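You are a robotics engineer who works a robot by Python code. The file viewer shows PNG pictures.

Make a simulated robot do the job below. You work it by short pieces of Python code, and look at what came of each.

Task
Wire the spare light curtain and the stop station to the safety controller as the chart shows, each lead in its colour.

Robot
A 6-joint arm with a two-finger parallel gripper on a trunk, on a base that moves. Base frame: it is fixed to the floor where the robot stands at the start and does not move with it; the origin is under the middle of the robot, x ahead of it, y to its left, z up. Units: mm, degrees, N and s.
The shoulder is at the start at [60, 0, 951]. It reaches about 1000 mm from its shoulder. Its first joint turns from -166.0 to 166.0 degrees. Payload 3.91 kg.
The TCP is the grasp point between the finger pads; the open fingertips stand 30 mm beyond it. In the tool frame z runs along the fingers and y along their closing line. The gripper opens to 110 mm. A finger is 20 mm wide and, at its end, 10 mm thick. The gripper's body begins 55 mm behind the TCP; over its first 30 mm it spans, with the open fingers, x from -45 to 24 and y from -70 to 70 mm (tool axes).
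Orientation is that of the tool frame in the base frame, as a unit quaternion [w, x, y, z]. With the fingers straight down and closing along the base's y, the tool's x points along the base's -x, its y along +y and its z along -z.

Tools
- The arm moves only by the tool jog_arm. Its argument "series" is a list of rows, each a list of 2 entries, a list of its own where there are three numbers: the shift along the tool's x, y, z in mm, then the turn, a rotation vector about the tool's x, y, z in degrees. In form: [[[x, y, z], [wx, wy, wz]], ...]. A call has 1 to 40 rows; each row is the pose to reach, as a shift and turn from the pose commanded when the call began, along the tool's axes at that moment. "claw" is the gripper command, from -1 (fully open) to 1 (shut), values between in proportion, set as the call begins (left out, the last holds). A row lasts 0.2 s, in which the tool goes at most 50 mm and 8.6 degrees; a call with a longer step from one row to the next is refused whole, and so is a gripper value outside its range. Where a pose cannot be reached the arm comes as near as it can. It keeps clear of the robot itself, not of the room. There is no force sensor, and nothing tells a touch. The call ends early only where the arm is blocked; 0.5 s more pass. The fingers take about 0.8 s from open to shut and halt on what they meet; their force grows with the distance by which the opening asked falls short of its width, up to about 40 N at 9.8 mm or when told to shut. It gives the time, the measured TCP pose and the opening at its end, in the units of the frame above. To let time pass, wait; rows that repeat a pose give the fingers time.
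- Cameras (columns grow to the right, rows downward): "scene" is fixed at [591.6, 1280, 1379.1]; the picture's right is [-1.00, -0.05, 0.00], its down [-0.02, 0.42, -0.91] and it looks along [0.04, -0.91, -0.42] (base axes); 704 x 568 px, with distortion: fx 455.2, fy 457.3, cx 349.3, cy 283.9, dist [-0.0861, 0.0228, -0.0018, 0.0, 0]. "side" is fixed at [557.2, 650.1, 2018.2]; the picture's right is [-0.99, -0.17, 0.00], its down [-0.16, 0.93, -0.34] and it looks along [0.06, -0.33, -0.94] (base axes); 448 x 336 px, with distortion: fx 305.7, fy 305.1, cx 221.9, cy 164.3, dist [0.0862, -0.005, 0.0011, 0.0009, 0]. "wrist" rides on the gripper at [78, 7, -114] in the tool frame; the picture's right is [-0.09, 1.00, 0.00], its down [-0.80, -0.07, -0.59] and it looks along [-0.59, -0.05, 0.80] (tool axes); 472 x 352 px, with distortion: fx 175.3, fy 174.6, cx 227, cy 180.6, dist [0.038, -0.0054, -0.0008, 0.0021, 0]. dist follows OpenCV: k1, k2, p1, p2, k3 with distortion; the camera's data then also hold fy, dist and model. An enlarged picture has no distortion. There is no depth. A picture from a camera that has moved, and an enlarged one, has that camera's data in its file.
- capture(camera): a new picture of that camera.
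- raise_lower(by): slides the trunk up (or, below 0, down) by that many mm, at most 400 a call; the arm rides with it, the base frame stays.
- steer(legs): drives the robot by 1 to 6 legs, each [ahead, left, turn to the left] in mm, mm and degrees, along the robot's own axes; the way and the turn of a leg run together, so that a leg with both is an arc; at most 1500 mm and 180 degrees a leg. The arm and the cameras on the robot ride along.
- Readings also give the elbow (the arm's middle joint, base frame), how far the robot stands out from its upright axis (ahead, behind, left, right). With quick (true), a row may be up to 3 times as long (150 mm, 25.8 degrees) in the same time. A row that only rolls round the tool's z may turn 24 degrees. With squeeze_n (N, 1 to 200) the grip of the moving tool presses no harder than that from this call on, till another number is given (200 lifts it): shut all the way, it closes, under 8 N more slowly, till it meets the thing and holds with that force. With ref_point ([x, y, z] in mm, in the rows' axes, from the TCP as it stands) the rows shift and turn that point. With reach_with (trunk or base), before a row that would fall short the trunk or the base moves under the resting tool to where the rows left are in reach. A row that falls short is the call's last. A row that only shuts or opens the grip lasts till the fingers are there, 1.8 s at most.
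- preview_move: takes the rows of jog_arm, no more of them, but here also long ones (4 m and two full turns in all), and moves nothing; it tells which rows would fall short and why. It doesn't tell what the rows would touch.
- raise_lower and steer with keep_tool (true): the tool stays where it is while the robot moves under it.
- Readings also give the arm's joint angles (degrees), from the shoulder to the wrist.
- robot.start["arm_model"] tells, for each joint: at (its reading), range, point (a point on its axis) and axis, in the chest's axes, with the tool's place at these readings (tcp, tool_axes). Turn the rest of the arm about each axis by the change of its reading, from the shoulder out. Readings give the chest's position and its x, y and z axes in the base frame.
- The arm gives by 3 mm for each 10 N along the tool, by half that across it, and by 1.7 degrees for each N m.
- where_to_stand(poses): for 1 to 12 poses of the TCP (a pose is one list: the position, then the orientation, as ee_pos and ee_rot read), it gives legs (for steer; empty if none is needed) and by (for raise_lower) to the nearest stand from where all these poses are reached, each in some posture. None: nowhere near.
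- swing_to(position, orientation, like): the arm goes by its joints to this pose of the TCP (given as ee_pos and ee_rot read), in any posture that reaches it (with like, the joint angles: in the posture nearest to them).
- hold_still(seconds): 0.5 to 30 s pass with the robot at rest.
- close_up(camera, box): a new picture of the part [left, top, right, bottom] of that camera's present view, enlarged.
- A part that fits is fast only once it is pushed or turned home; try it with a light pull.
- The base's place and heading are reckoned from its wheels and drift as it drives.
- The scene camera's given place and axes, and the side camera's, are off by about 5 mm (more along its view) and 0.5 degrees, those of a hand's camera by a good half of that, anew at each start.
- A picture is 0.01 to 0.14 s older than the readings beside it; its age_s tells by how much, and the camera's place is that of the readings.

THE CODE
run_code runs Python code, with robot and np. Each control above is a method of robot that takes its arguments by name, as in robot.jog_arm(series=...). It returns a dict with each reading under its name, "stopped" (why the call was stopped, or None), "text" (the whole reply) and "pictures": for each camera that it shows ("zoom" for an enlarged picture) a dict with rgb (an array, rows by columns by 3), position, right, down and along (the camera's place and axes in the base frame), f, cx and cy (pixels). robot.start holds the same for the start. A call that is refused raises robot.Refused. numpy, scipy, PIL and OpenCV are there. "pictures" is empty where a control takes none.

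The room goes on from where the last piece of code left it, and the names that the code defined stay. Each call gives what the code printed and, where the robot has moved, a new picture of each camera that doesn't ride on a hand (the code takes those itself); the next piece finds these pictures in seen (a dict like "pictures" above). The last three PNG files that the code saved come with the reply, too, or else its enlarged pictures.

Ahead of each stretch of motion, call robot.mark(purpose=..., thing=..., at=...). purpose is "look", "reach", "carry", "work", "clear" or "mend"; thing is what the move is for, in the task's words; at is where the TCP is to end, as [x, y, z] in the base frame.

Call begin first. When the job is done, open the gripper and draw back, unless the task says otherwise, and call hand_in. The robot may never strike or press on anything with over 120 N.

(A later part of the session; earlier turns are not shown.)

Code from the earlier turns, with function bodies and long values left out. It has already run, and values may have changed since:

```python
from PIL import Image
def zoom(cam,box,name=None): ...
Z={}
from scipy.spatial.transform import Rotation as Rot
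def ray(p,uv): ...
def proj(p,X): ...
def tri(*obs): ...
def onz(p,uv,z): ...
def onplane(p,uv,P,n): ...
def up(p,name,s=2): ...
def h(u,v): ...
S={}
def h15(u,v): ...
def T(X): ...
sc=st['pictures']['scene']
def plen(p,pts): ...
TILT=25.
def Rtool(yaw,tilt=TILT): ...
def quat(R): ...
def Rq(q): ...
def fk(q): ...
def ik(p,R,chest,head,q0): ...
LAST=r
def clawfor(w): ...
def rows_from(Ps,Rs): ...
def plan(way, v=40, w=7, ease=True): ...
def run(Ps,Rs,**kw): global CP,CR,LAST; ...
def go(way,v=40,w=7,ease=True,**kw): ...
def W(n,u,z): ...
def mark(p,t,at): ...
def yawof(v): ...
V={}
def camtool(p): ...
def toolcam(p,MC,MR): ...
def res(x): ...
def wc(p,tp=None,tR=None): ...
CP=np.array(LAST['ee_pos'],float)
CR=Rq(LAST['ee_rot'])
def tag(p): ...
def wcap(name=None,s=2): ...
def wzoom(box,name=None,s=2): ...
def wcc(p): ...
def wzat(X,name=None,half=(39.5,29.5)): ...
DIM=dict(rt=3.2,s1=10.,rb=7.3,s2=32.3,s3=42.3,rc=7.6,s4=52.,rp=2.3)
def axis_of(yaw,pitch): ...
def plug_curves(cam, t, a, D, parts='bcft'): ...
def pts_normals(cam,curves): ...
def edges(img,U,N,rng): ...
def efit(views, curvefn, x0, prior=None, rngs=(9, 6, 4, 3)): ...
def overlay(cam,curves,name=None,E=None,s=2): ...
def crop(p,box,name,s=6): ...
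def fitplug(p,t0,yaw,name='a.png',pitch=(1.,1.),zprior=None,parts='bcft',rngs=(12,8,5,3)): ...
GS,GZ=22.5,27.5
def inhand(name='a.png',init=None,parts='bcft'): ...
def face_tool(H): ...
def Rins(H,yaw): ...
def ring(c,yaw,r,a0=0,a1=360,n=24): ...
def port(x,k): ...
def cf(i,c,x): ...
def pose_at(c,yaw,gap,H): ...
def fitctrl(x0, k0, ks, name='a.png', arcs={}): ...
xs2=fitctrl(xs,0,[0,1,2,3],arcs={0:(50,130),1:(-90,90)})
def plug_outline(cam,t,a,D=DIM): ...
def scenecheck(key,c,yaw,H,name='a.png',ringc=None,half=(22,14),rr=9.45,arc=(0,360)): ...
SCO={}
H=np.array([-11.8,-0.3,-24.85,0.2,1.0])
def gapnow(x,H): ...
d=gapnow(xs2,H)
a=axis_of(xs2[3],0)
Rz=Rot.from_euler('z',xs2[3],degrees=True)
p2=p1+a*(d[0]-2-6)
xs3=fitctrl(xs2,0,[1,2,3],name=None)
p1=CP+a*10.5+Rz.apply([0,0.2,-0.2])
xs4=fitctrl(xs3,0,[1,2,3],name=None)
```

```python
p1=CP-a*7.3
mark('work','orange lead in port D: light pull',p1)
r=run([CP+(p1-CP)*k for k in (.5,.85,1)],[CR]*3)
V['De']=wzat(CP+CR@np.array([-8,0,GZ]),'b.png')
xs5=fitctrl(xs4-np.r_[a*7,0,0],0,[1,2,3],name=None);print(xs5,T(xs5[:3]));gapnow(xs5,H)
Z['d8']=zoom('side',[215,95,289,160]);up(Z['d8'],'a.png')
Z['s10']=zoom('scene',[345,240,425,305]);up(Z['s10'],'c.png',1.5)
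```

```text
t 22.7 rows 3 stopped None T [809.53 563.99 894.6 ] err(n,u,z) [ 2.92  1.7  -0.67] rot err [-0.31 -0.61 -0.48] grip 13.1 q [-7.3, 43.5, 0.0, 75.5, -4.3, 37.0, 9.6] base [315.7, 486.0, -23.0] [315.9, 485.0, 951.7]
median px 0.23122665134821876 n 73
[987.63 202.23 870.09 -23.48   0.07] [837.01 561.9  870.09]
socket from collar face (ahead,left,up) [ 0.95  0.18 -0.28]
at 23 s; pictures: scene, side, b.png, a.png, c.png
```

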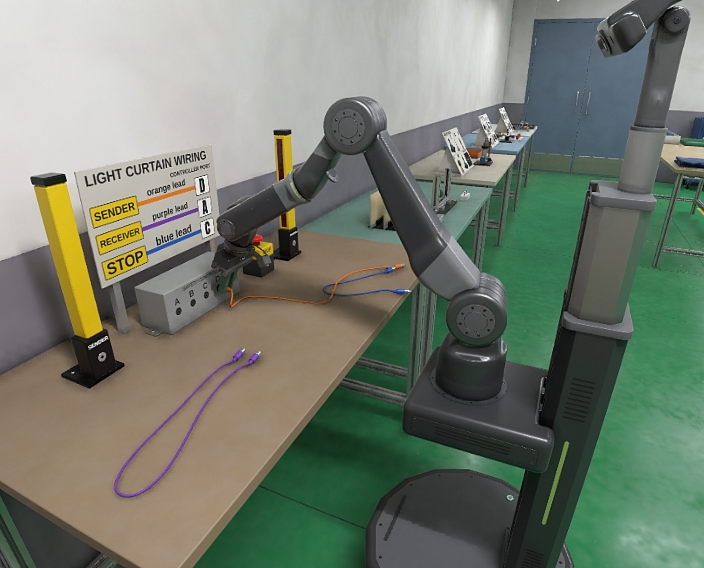

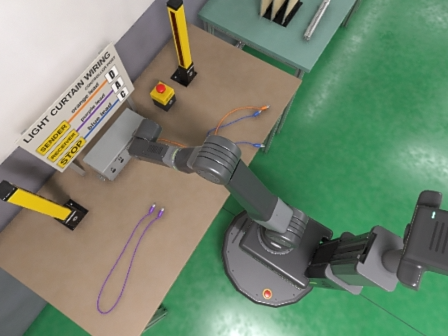

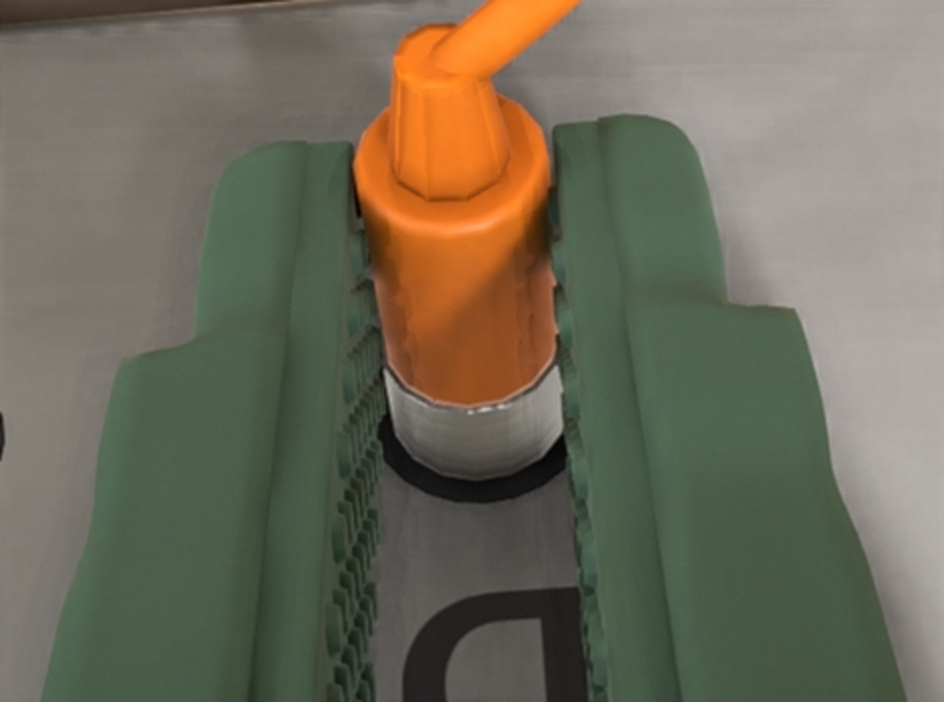

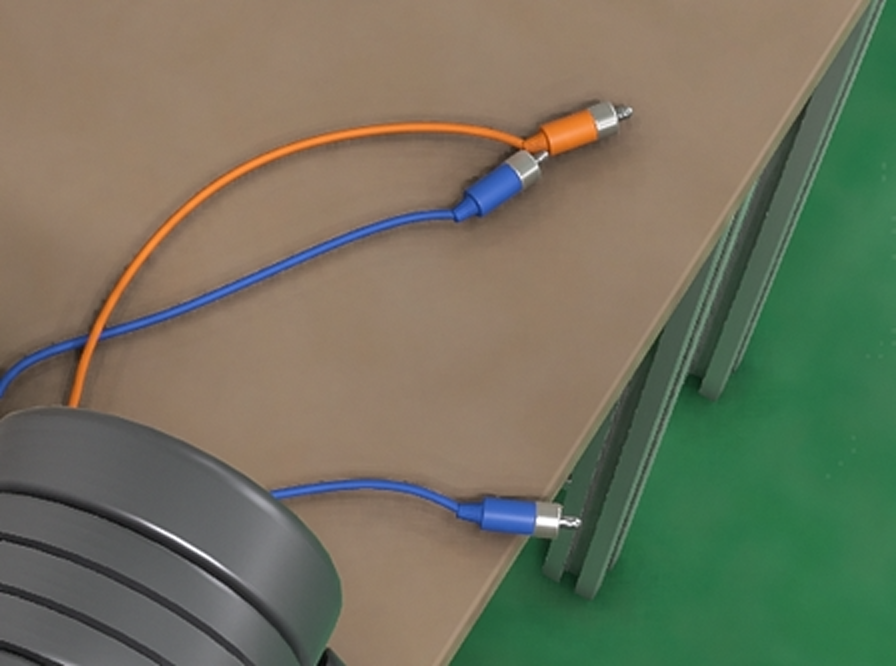

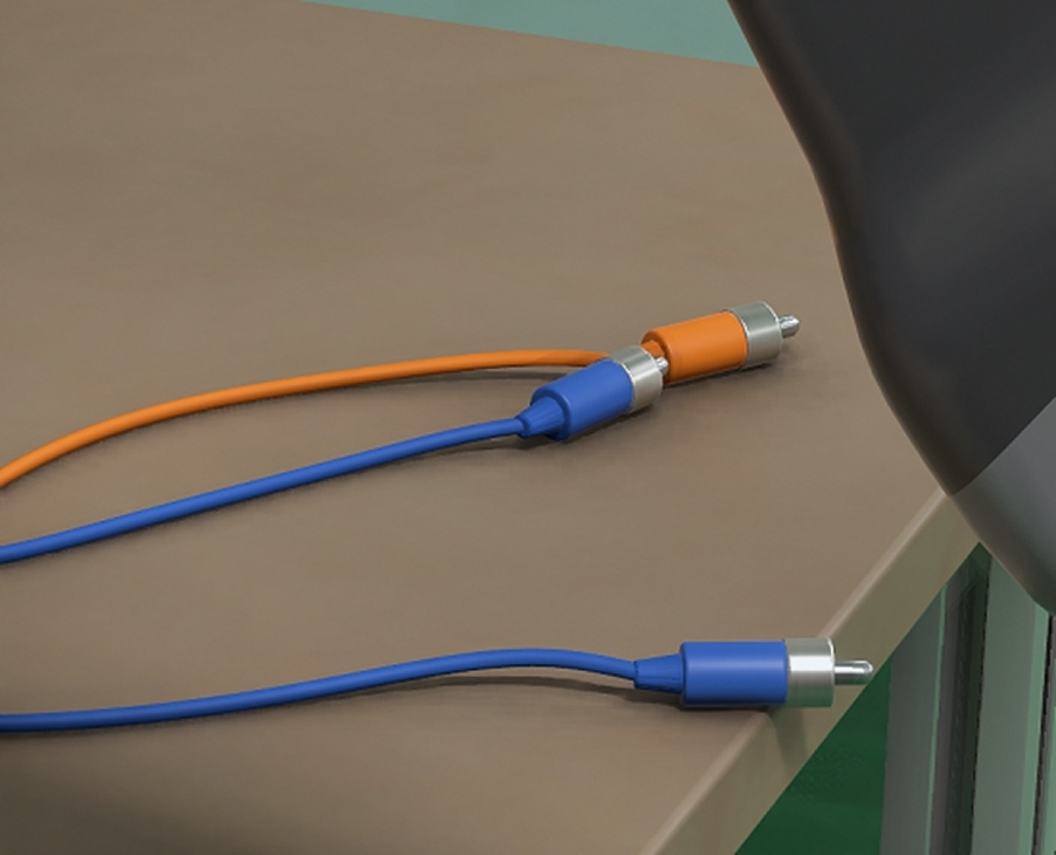

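```python
SD=xs2.copy()
t,e1=tri((Z['s10'],h15(636,673)),(Z['d8'],h(459,511)));f,e2=tri((Z['s10'],h15(873,672)),(Z['d8'],h(581,523)))
print(t,f,e1,e2,np.linalg.norm(f-t),yawof(f-t),T(t),T(f))
yaw=yawof(f-t);yaw=yaw-360 if yaw>90 else yaw
tb=t+[0,0,3.5];R1=Rtool(yaw);g=tb+axis_of(yaw,1)*GS-R1[:,2]*GZ+[0,0,30]
print(ik(g,R1,np.array(LAST['chest position']),-23,[25,40,0,90,-30,50,130]))
mark('clear','orange lead in port D',CP+a*2)
r=run([CP+a*2],[CR],claw=clawfor(30))
mark('reach','blue lead',g)
way=[(CP+[0,0,35]-a*6,CR),(W(720,520,975),Rtool(-50)),(W(520,350,965),Rtool(-130)),(g+[0,0,30],Rtool(yaw+4)),(g,R1)]
r=go(way,v=42,w=8.2)
V['b2a']=wzat(tb+axis_of(yaw,0)*20,'a.png')
x=fitplug(V['b2a'],tb,yaw,'b.png',pitch=(1,2),rngs=(25,15,8,5,3));print(x)
zoom('scene',[185,255,265,320],'c.png');
```

```text
[519.3  121.43 825.92] [468.81 118.26 825.92] [5.68, 5.68] [5.55, 5.55] 50.59389246557608 -176.41128659592326 [434.38 309.41 825.92] [388.86 287.32 825.92]
(array([ 24.64,  29.67,   0.  , 106.98, -22.05,  61.46, 142.51]), np.float64(2.0349783793314912e-10))
t 24.3 rows 1 stopped None T [806.95 565.53 895.7 ] err(n,u,z) [-1.65  3.27  0.43] rot err [ 0.02  0.04 -0.09] grip 30.2 q [-7.6, 43.6, 0.0, 75.3, -4.9, 37.8, 10.7] base [315.4, 486.1, -23.0] [314.5, 484.3, 951.1]
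t 29.2 rows 22 stopped None T [423.88 306.27 883.9 ] err(n,u,z) [-0.71  1.6  -0.83] rot err [-0.29  0.26 -0.1 ] grip 30.2 q [23.9, 29.5, 0.0, 107.2, -22.0, 61.2, 142.9] base [315.4, 486.1, -23.0] [314.1, 484.6, 951.5]
median px 0.31093924521937627 n 68
[ 518.3   120.58  826.59 -177.87   -0.06]
at 29 s; pictures: scene, side, a.png, b.png, c.png
```

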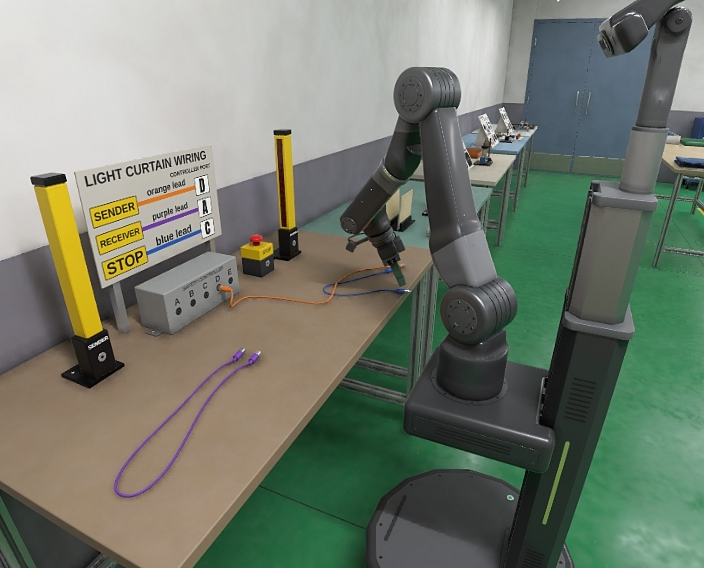

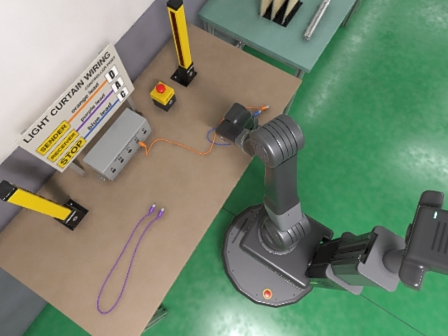

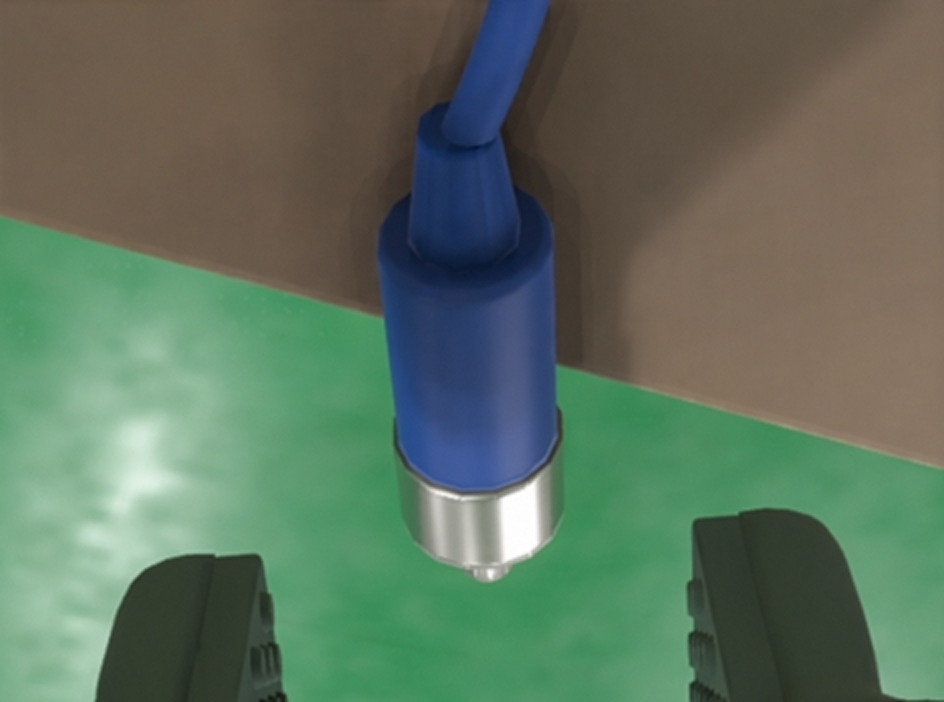

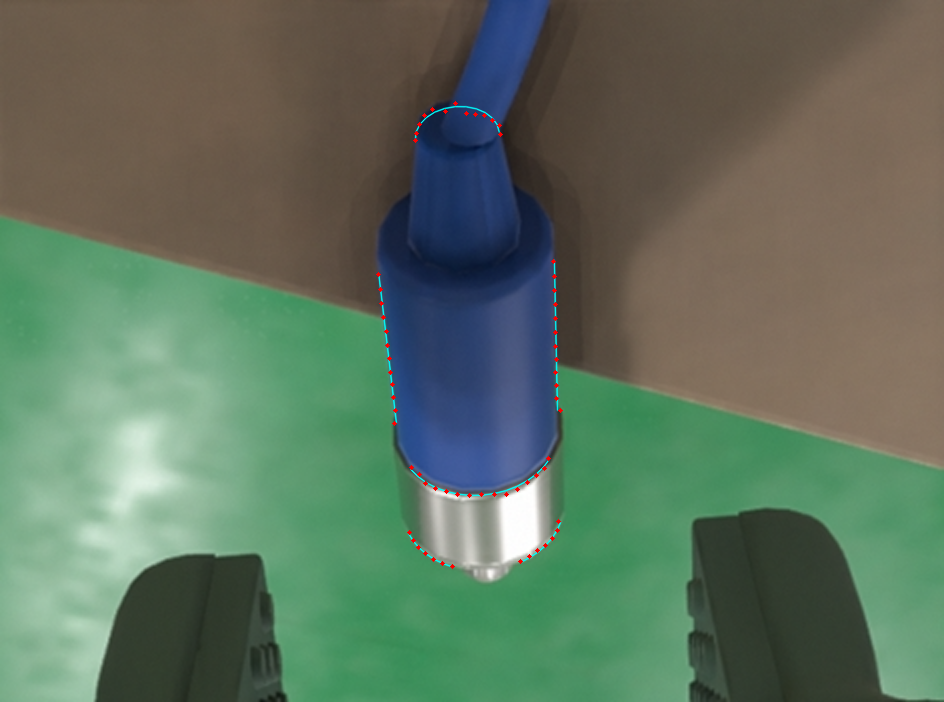

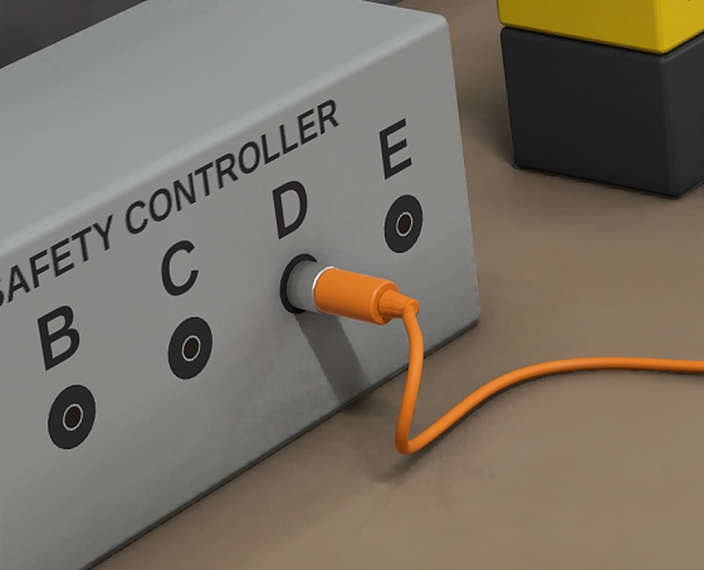

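```python
def level(x):
    Q=CR@Rtool(0).T;t=Q.T@(x[:3]-CP);a=Q.T@axis_of(x[3],x[4]);return np.r_[t,yawof(a),np.degrees(np.arcsin(a[2]))]
def descend(x,thing,dz=0,pitch=None):
    R1=Rtool(x[3]);c=x[:3]+axis_of(x[3],x[4])*GS;g=c-R1[:,2]*GZ+[0,0,dz]
    mark('reach',thing,g);go([(g,R1)],v=12)
    p=wzat(c,None);x2=fitplug(p,x[:3],x[3],'a.png',pitch=(x[4],2),rngs=(10,6,4,3))
    print(x2,'grasp point in tool',CR.T@(x2[:3]+axis_of(*x2[3:])*GS-CP),'level',level(x2))
    return x2
x2=descend(x,'blue lead',0.2)
e=CR.T@(x2[:3]+axis_of(*x2[3:])*GS-CP)
if abs(e[1])<2 and abs(e[2]-GZ)<1.5:
    Hpre=level(x2);r=run([CP],[CR],claw=1);H,_=inhand('b.png',Hpre*[1,0,1,0,1])
```

```text
t 30.4 rows 5 stopped None T [423.2  307.39 851.3 ] err(n,u,z) [-0.67  3.64 -0.38] rot err [-0.09  0.04 -0.43] grip 30.3 q [24.2, 33.8, 0.0, 108.3, -22.8, 56.7, 145.8] base [315.4, 486.1, -23.0] [314.0, 484.7, 951.6]
median px 0.41853691859823555 n 68
[ 518.37  120.24  825.98 -178.12    0.65] grasp point in tool [ 0.27  0.25 27.95] level [-10.93   0.34 -25.7   -0.25   0.65]
t 31.1 rows 1 stopped None T [425.66 304.3  851.7 ] err(n,u,z) [1.79 0.55 0.02] rot err [0.14 0.04 0.1 ] grip 13.6 q [24.3, 33.9, 0.0, 108.0, -22.5, 57.0, 145.9] base [315.4, 486.1, -23.0] [314.2, 484.6, 951.5]
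median px 0.32043186220020103 n 67
in hand (level tool frame): tail [-11.51  -0.32 -24.67] yaw,pitch [0.45 0.8 ] collar face [ 30.38   0.01 -24.09]
at 31 s; pictures: scene, side, a.png, b.png
```

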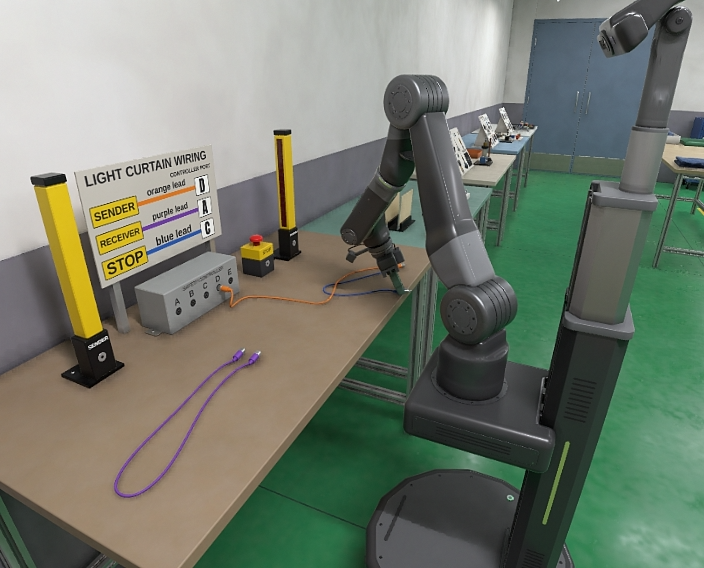

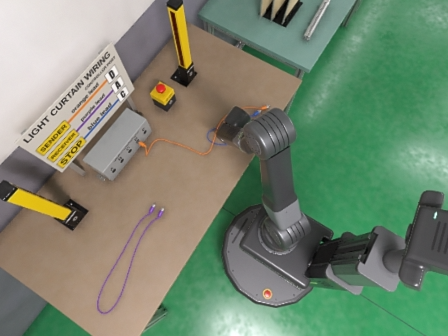

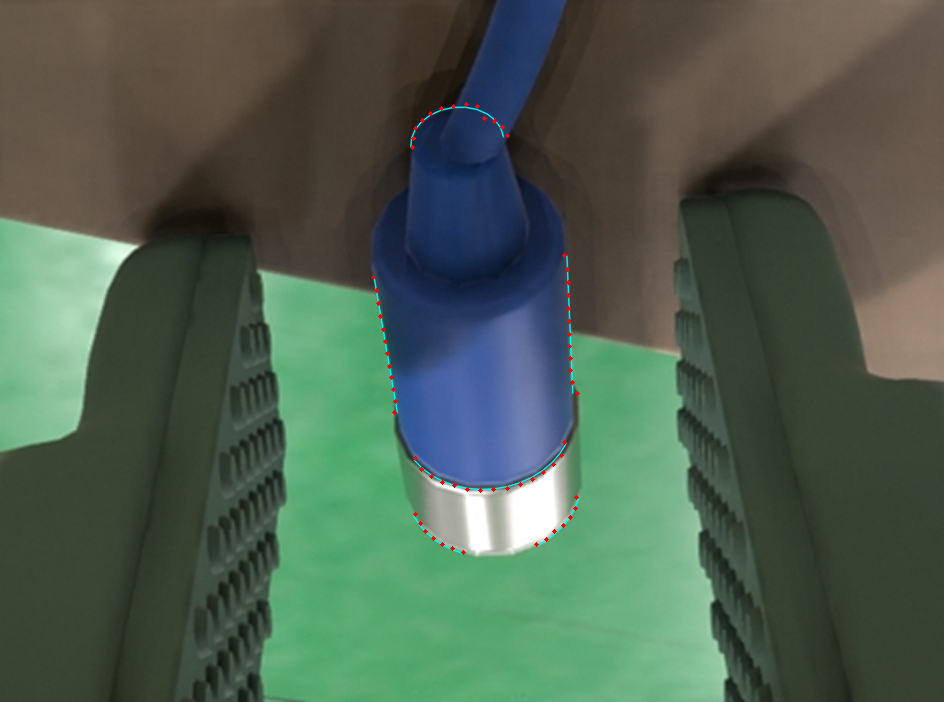

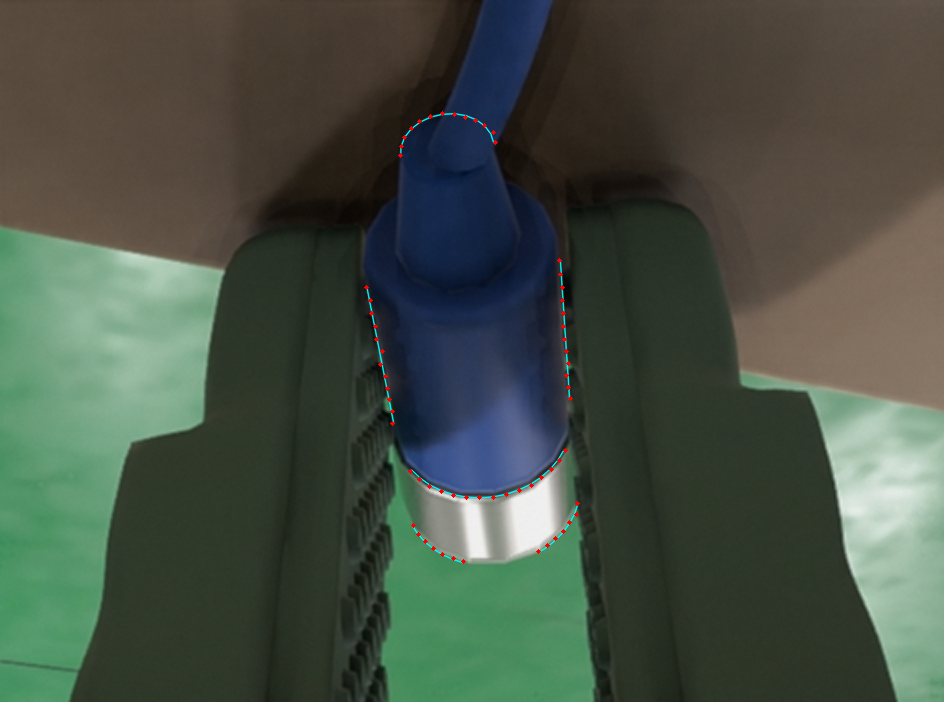

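```python
H=np.array([-11.0,-0.3,-25.05,0.3,0.8])
xc=SD.copy();xc[:3]=port(SD,1)
g,Rn=pose_at(xc[:3],xc[3],19,H);print(T(g))
mark('carry','blue lead to port C',g)
way=[(CP+W(5,3,25),CR),(W(480,400,900),Rtool(-140)),(W(610,545,905),Rtool(-75)),(g-a*55+[0,0,3],Rtool(-30,24.4)),(g,Rn)]
r=go(way,v=30,w=7.5)
xs=fitctrl(xc,0,[0,1,2],arcs={0:(40,140)});print(xs,T(xs[:3]));gapnow(xs,H)
H2,_=inhand('b.png',H)
scenecheck('C',xs[:3],xs[3],H,name='c.png',arc=(-100,100))
```

```text
[790.17 612.42 895.6 ]
t 37.2 rows 25 stopped None T [789.31 614.61 894.5 ] err(n,u,z) [-0.86  2.18 -1.1 ] rot err [ 0.11 -0.22 -0.19] grip 0.0 q [-13.0, 42.0, 0.0, 79.7, -9.6, 34.9, 19.7] base [315.4, 486.1, -23.0] [315.4, 484.0, 950.5]
median px 0.02658875116522558 n 73
[1010.15  247.23  870.22  -22.84    0.44] [840.77 612.07 870.22]
socket from collar face (ahead,left,up) [20.05  0.45 -0.49]
median px 0.0 n 67
in hand (level tool frame): tail [ 33.22   0.54 -46.46] yaw,pitch [-5.62  1.3 ] collar face [ 74.91  -3.56 -45.51]
median px 0.012382226113264656 n 24
at 37 s; pictures: scene, side, a.png, b.png, c.png
```

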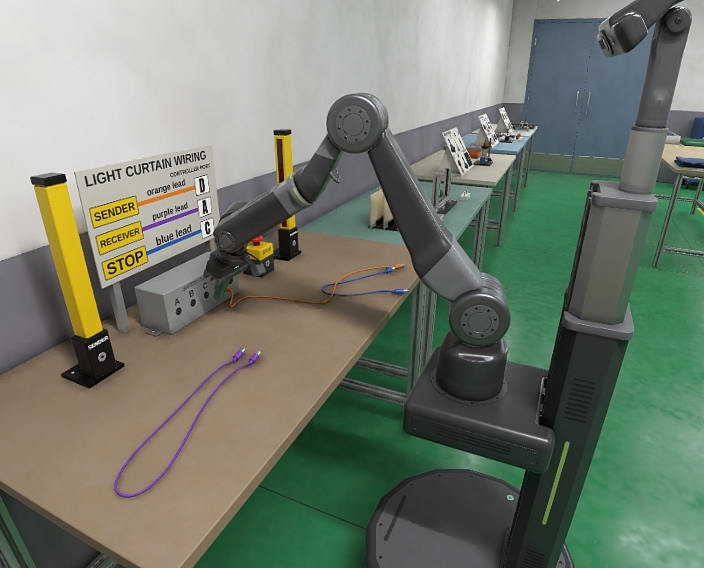

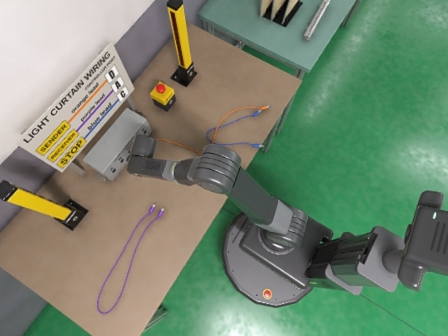

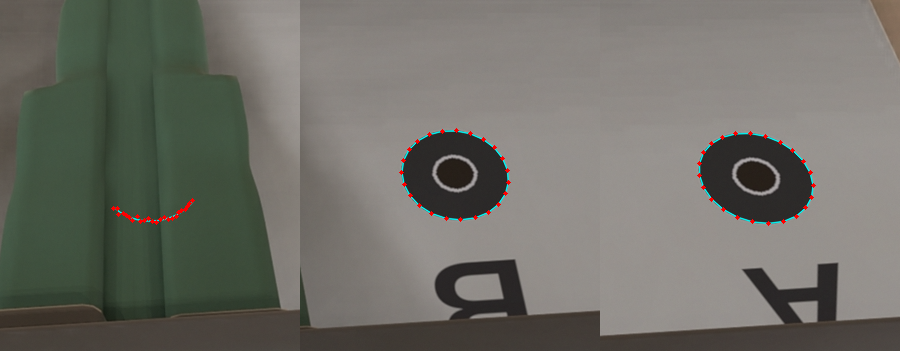

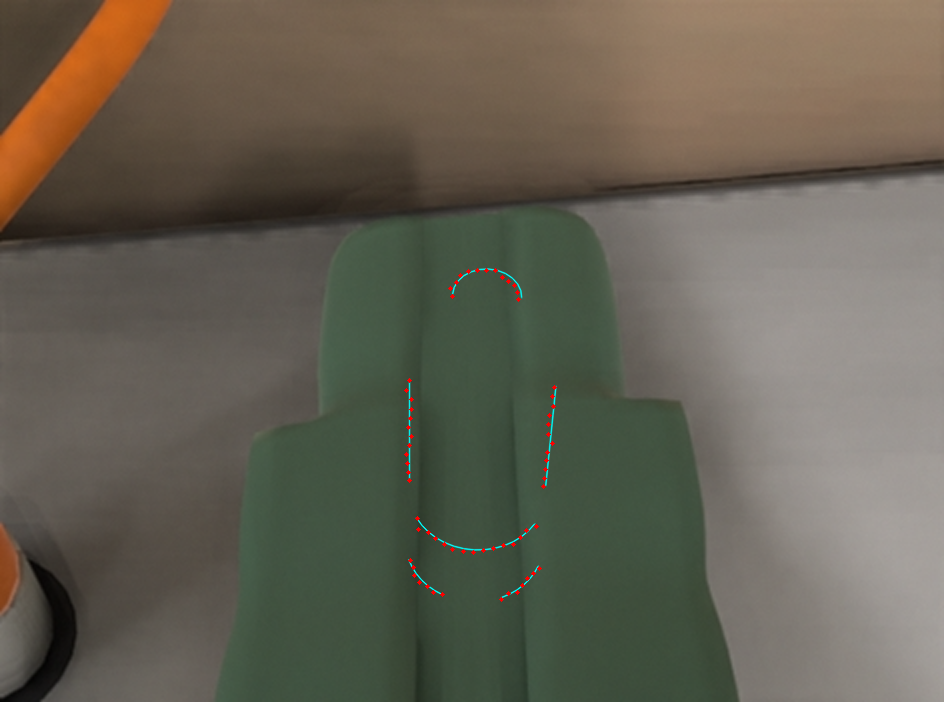

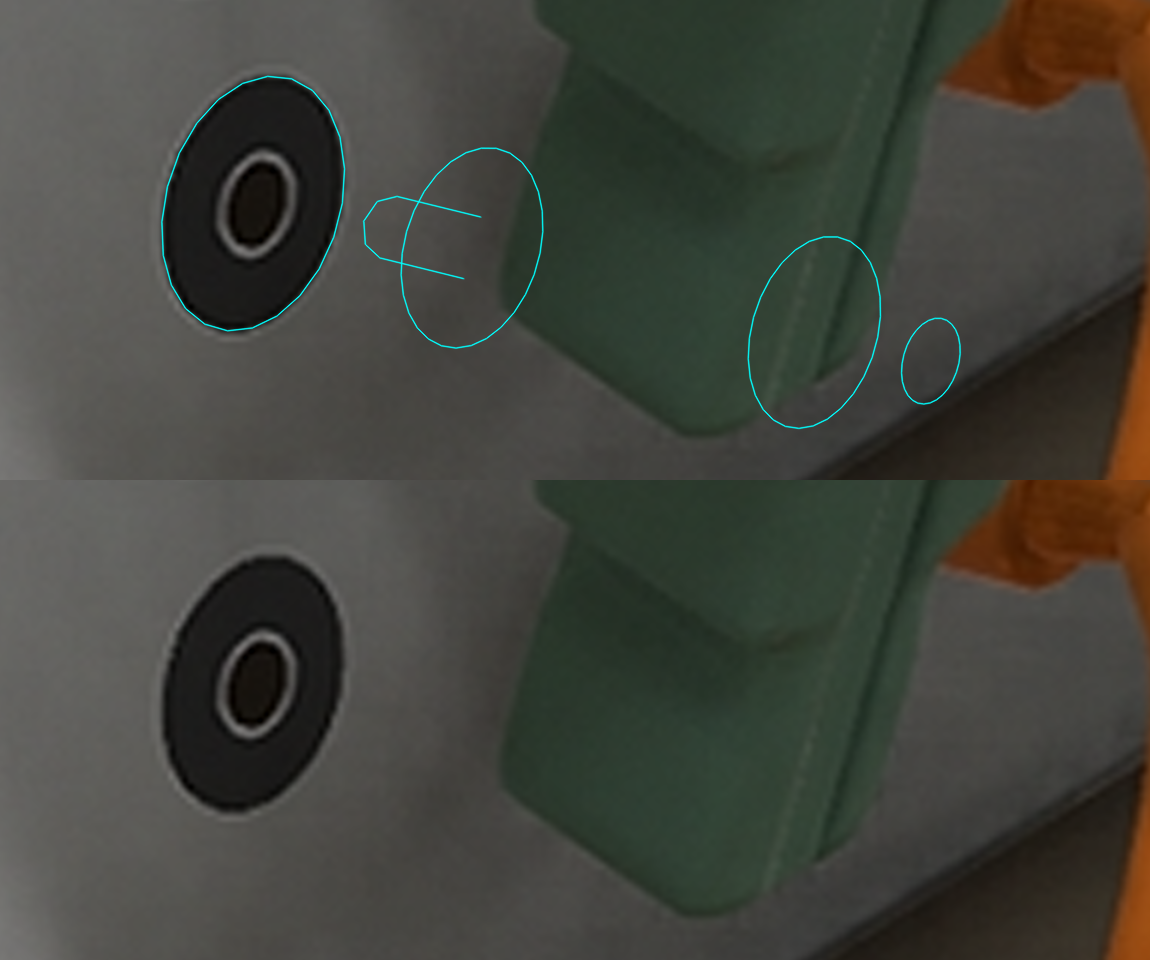

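```python
Z['d9']=zoom('side',[215,95,289,160]);up(Z['d9'],'a.png')
Z['s11']=zoom('scene',[345,240,425,305]);up(Z['s11'],'b.png',1.5)
print(LAST['text'])
```

```text
t: 37.2
ee_pos: [963.5, 269.1, 894.5]
ee_rot: [0.207, 0.196, 0.958, -0.044]
grip_width: 0.0
joint angles: [-13.0, 42.0, 0.0, 79.7, -9.6, 34.9, 19.7]
elbow: [612.8, 417.8, 1306.3]
joints allow a turn about the tool's z of: [150.0, -190.0]
trunk travel left (down, up): [-366.0, 174.0]
robot x, y, heading: [315.4, 486.1, -23.0]
stands out: [704.0, 280.0, 280.0, 280.0]
chest position: [315.4, 484.0, 950.5]
chest axes: [[0.9191, -0.3941, -0.0014], [0.3941, 0.9191, -0.0003], [0.0014, -0.0002, 1.0]]
at 37 s; pictures: a.png, b.png
```

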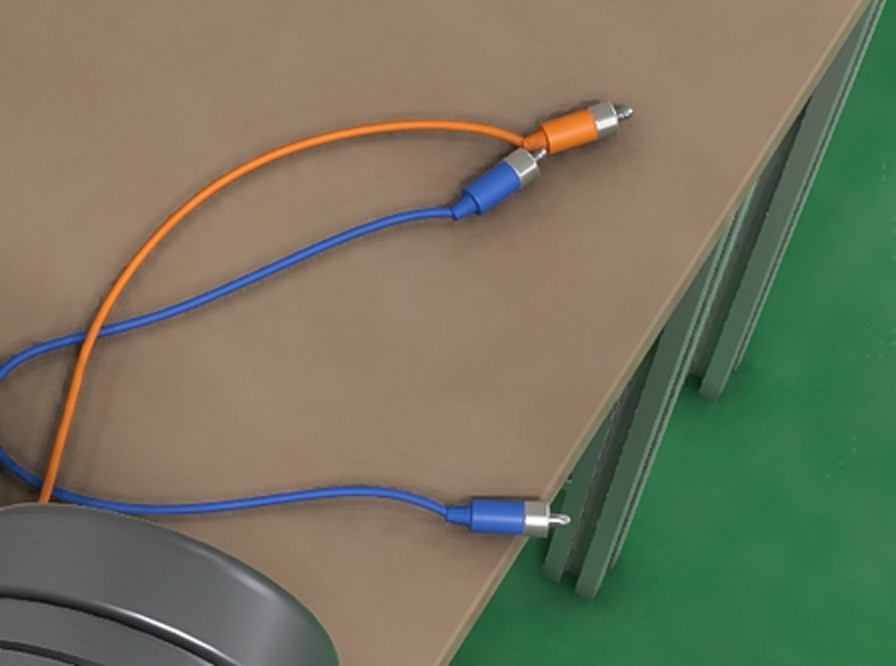

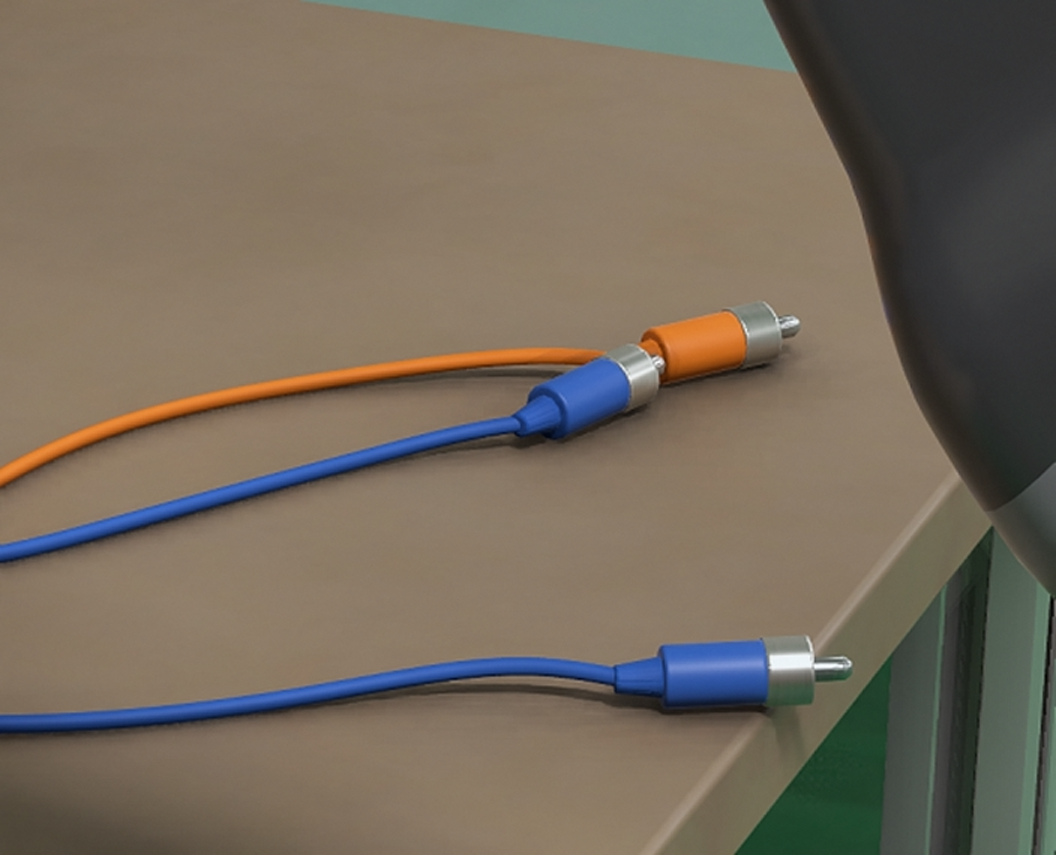

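```python
SC=xs.copy()
def Rtool(yaw,tilt=None):
    tilt=TILT if tilt is None else tilt
    y=np.radians(yaw);t=np.radians(tilt)
    f=np.array([np.cos(y),np.sin(y),0]);k=np.array([0,0,1.])
    z=f*np.sin(t)-k*np.cos(t); x=-f*np.cos(t)-k*np.sin(t)
    return np.stack([x,np.cross(z,x),z],1)
def settilt(t):
    global TILT,GZ,GS
    TILT=t;GZ=30-(7.0-10*np.sin(np.radians(t)))/np.cos(np.radians(t));GS=21.3;print('GZ',GZ)
settilt(15)
t,e1=tri((Z['s11'],h15(616,679)),(Z['d9'],h(447,514)));f,e2=tri((Z['s11'],h15(852,666)),(Z['d9'],h(571,520)))
print(t,f,yawof(f-t))
yaw=yawof(f-t)-1.4;yaw=yaw-360 if yaw>90 else yaw
tb=t+[-1,-1,0];tb[2]=826.2;R1=Rtool(yaw);g=tb+axis_of(yaw,1)*GS-R1[:,2]*GZ+[0,0,24]
mark('mend','blue lead',g)
way=[(CP+[0,0,25]-a*25,Rtool(-27,24)),(W(680,540,950),Rtool(-60,21)),(W(510,360,945),Rtool(-135,17)),(g+[0,0,25],Rtool(yaw+4)),(g,R1)]
r=go(way,v=42,w=8.2,claw=clawfor(30))
V['b2b']=wzat(tb+axis_of(yaw,0)*20,None)
x=fitplug(V['b2b'],tb,yaw,'b.png',pitch=(1,2),rngs=(25,15,8,5,3));print(x)
```

```text
GZ 25.432558661440645
[523.8  123.34 825.3 ] [473.24 118.19 827.19] -174.18739255348603
t 42.6 rows 22 stopped None T [424.51 304.47 873.4 ] err(n,u,z) [ 0.39 -0.49 -1.74] rot err [-0.07  0.06 -0.55] grip 30.0 q [27.7, 27.8, 0.0, 108.7, -15.4, 53.0, 134.5] base [315.4, 486.1, -23.0] [313.3, 484.2, 949.7]
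median px 0.3782870269716079 n 68
[ 522.88  124.14  828.98 -175.38   -3.28]
at 43 s; pictures: scene, side, b.png
```

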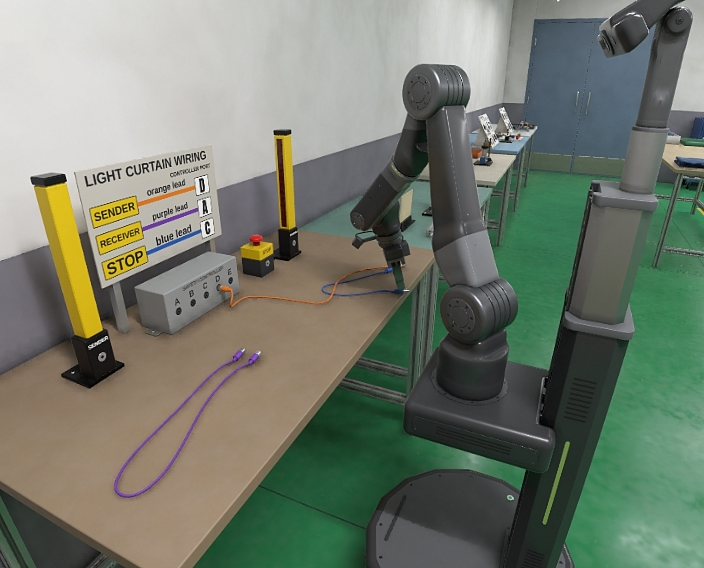

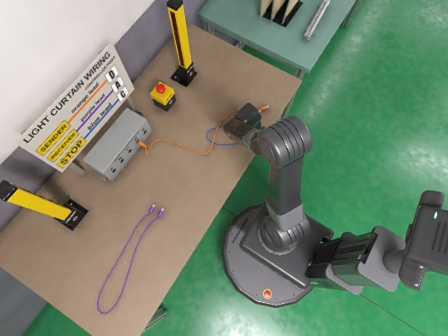

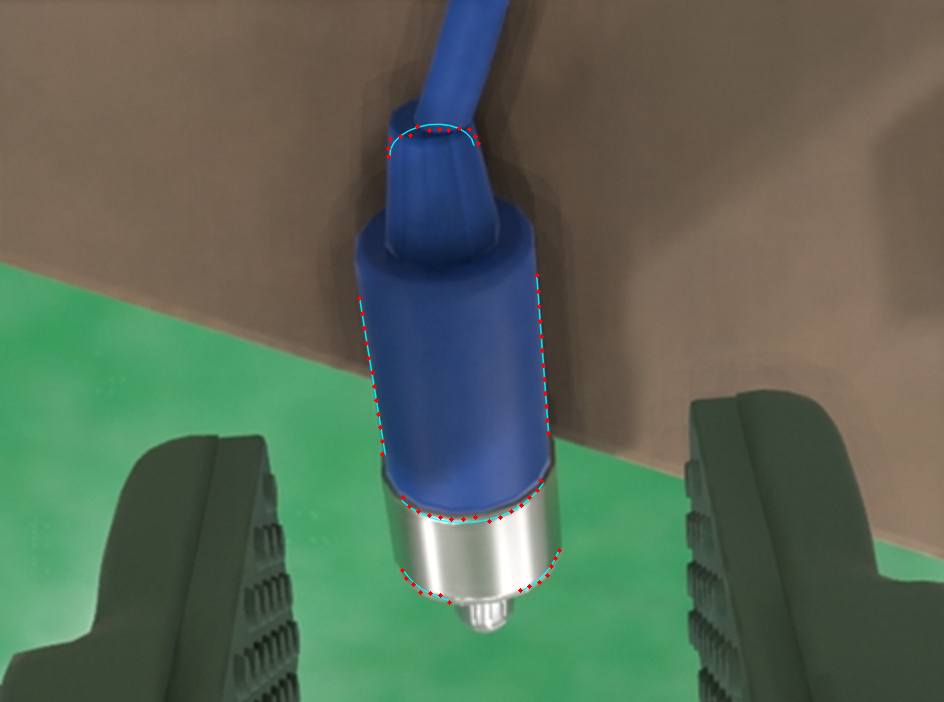

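```python
_pc=plug_curves
def plug_curves(cam,t,a,D,parts='bcft'):
    out=_pc(cam,t,a,D,parts.replace('r',''))
    C=np.array(cam['position']);w=C-t;w=w-a*(w@a);e1=w/np.linalg.norm(w);e2=np.cross(a,e1)
    circ=lambda s,r,ang:t+a*s+r*(np.outer(np.cos(ang),e1)+np.outer(np.sin(ang),e2))
    if 'r' in parts:
        for sg in(1,-1): out.append(circ(D['sr'],D['rb'],sg*np.radians(np.linspace(105,135,6))))
    if 'p' in parts:
        c=t+a*(D['s4']-D['rp']);v=(c-C)/np.linalg.norm(c-C);e3=np.cross(e2,v);e3*=np.sign(e3@a);an=np.radians(np.linspace(-50,50,7))
        out.append(c+D['rp']*(np.outer(np.cos(an),e3)+np.outer(np.sin(an),e2)))
    return out
DIM['sr']=10.5;DIM['rp']=2.5
A_=wcc(V['o1az']);xa=fitplug(V['o1az'],[565.9,-142.2,827.4],-125.5,None,rngs=(6,4,3));print(xa)
def cf(i,c,x):
    D=dict(DIM);D['sr']=x[0];D['s4']=x[1];return plug_curves(c,xa[:3],axis_of(*xa[3:]),D,'rp')
xx,ob=efit([A_],cf,[10.5,52],rngs=(5,3,2));print(xx);DIM['sr'],DIM['s4']=xx
overlay(A_,cf(0,A_,xx),'a.png',ob[0][0])
x=fitplug(V['b2b'],[523.8,124.2,827],-175.4,'b.png',pitch=(1.3,2),parts='bcfrp',rngs=(8,5,3));print(x)
x=fitplug(V['b2b'],x[:3],x[3],'b.png',pitch=(x[4],2),parts='bcfrpt',rngs=(3,2));print(x)
```

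```text
median px 0.05458055888132396 n 68
[ 565.56 -142.75  826.37 -125.57    1.31]
median px 0.21919183756689262 n 19
[10.46 51.27]
median px 0.32267728918749766 n 74
[ 525.12  124.27  829.2  -175.25    0.32]
median px 0.26534967082392397 n 87
[ 525.13  124.24  828.97 -175.34    0.75]
at 43 s; pictures: a.png, b.png
```

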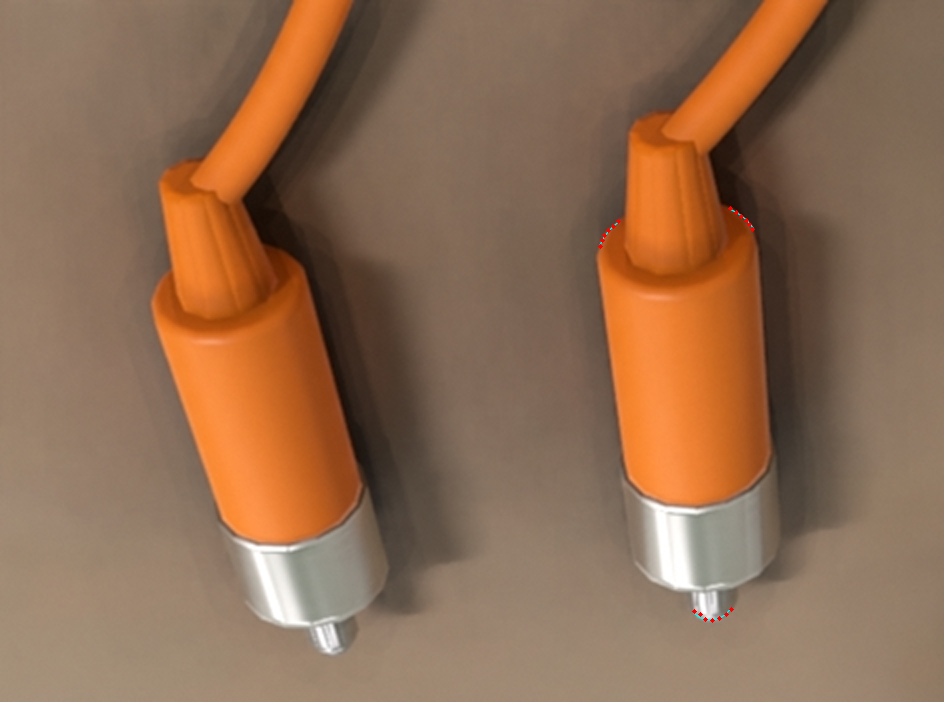

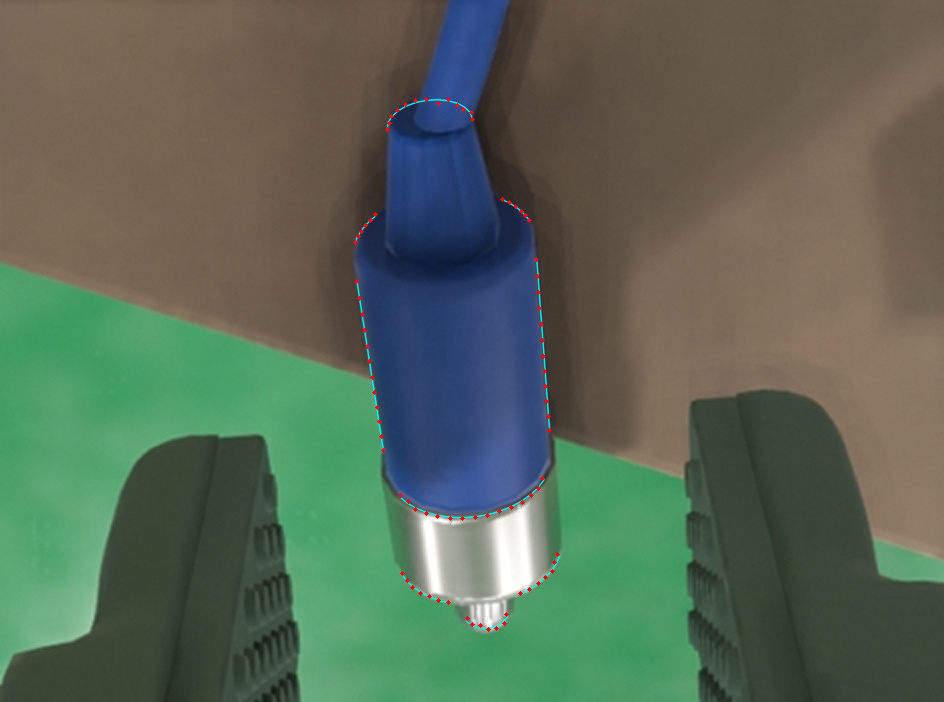

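```python
def descend(x,thing,dz=0,purpose='reach'):
    R1=Rtool(x[3]);c=x[:3]+axis_of(x[3],x[4])*GS;g=c-R1[:,2]*GZ+[0,0,dz]
    mark(purpose,thing,g);go([(g,R1)],v=12)
    p=wzat(c,None);x2=fitplug(p,x[:3],x[3],None,pitch=(x[4],1),parts='bcfr',rngs=(10,6,4))
    x2=fitplug(p,x2[:3],x2[3],'a.png',pitch=(x[4],1),parts='bcfrt',rngs=(3,2))
    print(x2,'grasp point in tool',CR.T@(x2[:3]+axis_of(*x2[3:])*GS-CP),'level',level(x2))
    return x2
x2=descend(x,'blue lead',-0.4,'mend')
Z['s12']=zoom('scene',[375,262,425,305]);crop(Z['s12'],(300,260,520,410),'b.png',5);
```

```text
t 43.6 rows 2 stopped None T [424.61 307.65 849.7 ] err(n,u,z) [-0.97  0.09 -3.72] rot err [-0.01  0.06 -0.31] grip 30.1 q [27.2, 30.4, 0.0, 110.0, -16.2, 49.3, 136.3] base [315.4, 486.1, -23.0] [313.2, 484.2, 949.7]
median px 0.48554587160105867 n 67
median px 0.27522021064007657 n 80
[ 525.01  123.61  827.93 -175.29    1.67] grasp point in tool [-0.08  0.64 25.77] level [-14.55   0.62 -25.49   0.05   1.67]
at 44 s; pictures: scene, side, a.png, b.png
```

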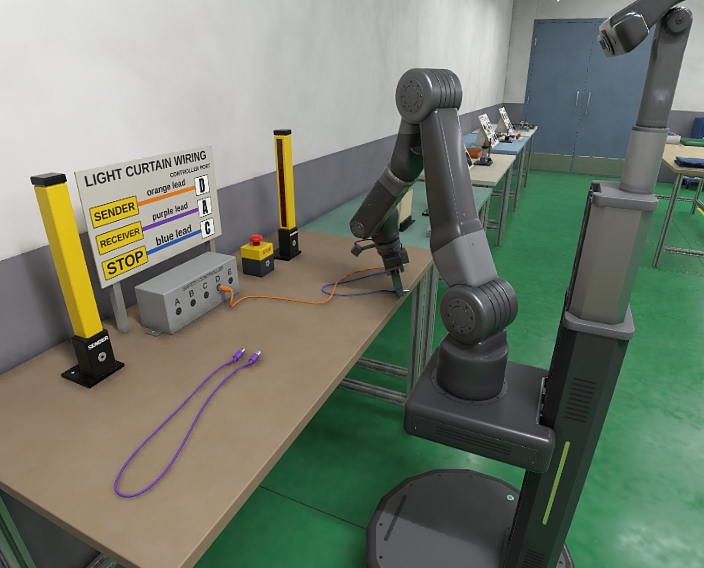

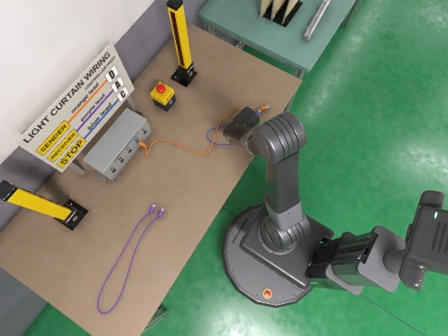

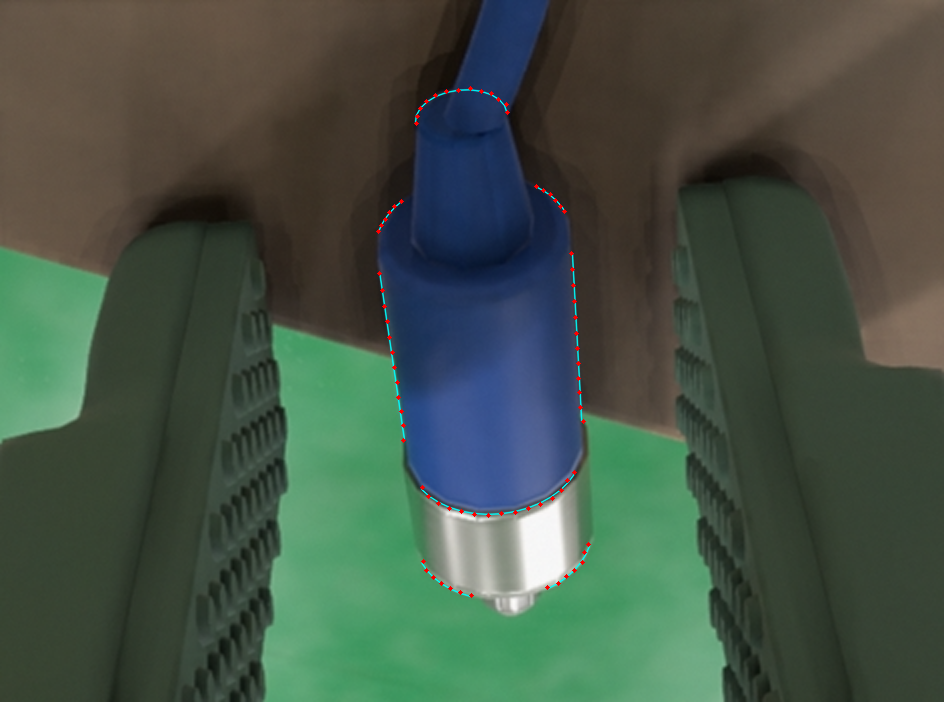

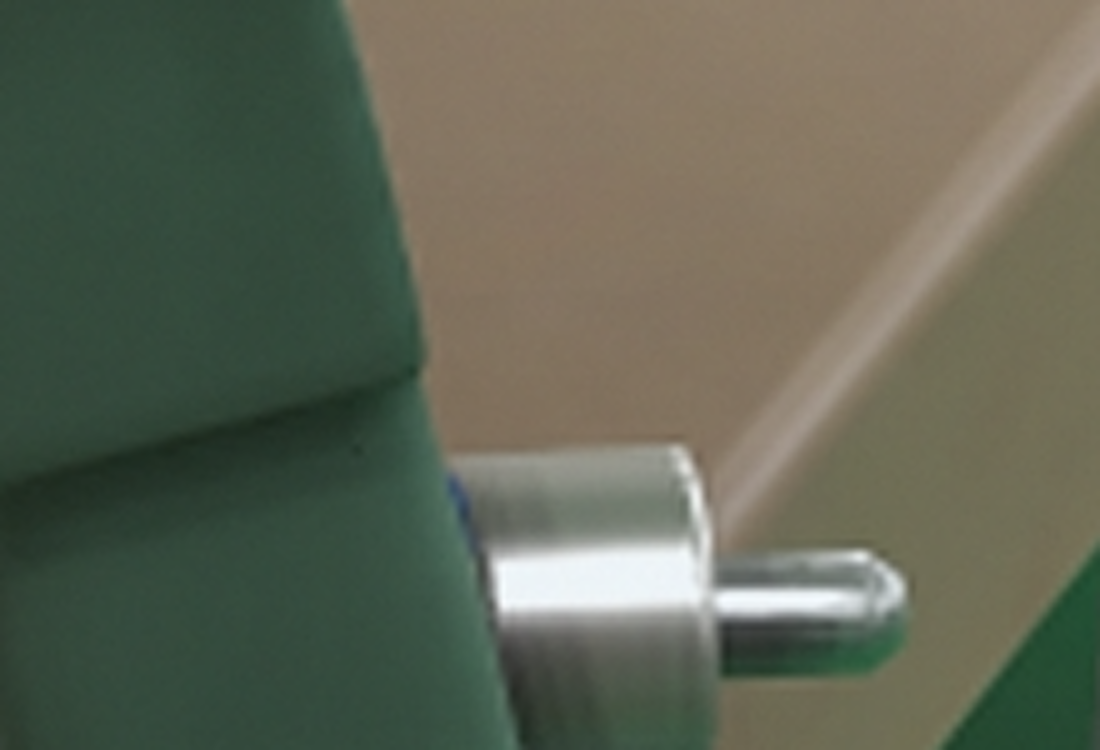

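```python
Hpre=level(x2);mark('mend','blue lead',CP)
r=run([CP],[CR],claw=1)
H,_=inhand('a.png',Hpre*[1,0,1,0,1],'bcfrt')
if r['grip_width']>12:
    p1=CP+W(8,6,28);mark('carry','blue lead to port C',p1)
    r=go([(p1,CR)],v=10,ease=False)
    H2,_=inhand('b.png',H,'bcfrt')
```

```text
t 44.4 rows 1 stopped None T [424.74 308.13 849.7 ] err(n,u,z) [-0.85  0.58 -3.72] rot err [-0.02  0.06 -0.42] grip 12.8 q [27.1, 30.4, 0.0, 110.0, -16.2, 49.4, 136.4] base [315.4, 486.1, -23.0] [313.3, 484.2, 949.7]
median px 0.4164189096735624 n 79
in hand (level tool frame): tail [-15.41   0.18 -24.02] yaw,pitch [-0.41  1.06] collar face [ 26.48  -0.11 -23.24]
t 45.5 rows 3 stopped None T [433.29 315.21 880.7 ] err(n,u,z) [-0.29  1.65 -0.72] rot err [-0.02  0.06 -0.42] grip 12.8 q [25.6, 27.1, 0.0, 108.0, -14.7, 54.8, 135.8] base [315.4, 486.1, -23.0] [313.3, 484.4, 949.7]
median px 0.36119193543916756 n 79
in hand (level tool frame): tail [-15.01   0.19 -24.38] yaw,pitch [-0.44  1.11] collar face [ 26.88  -0.13 -23.57]
at 46 s; pictures: scene, side, a.png, b.png
```

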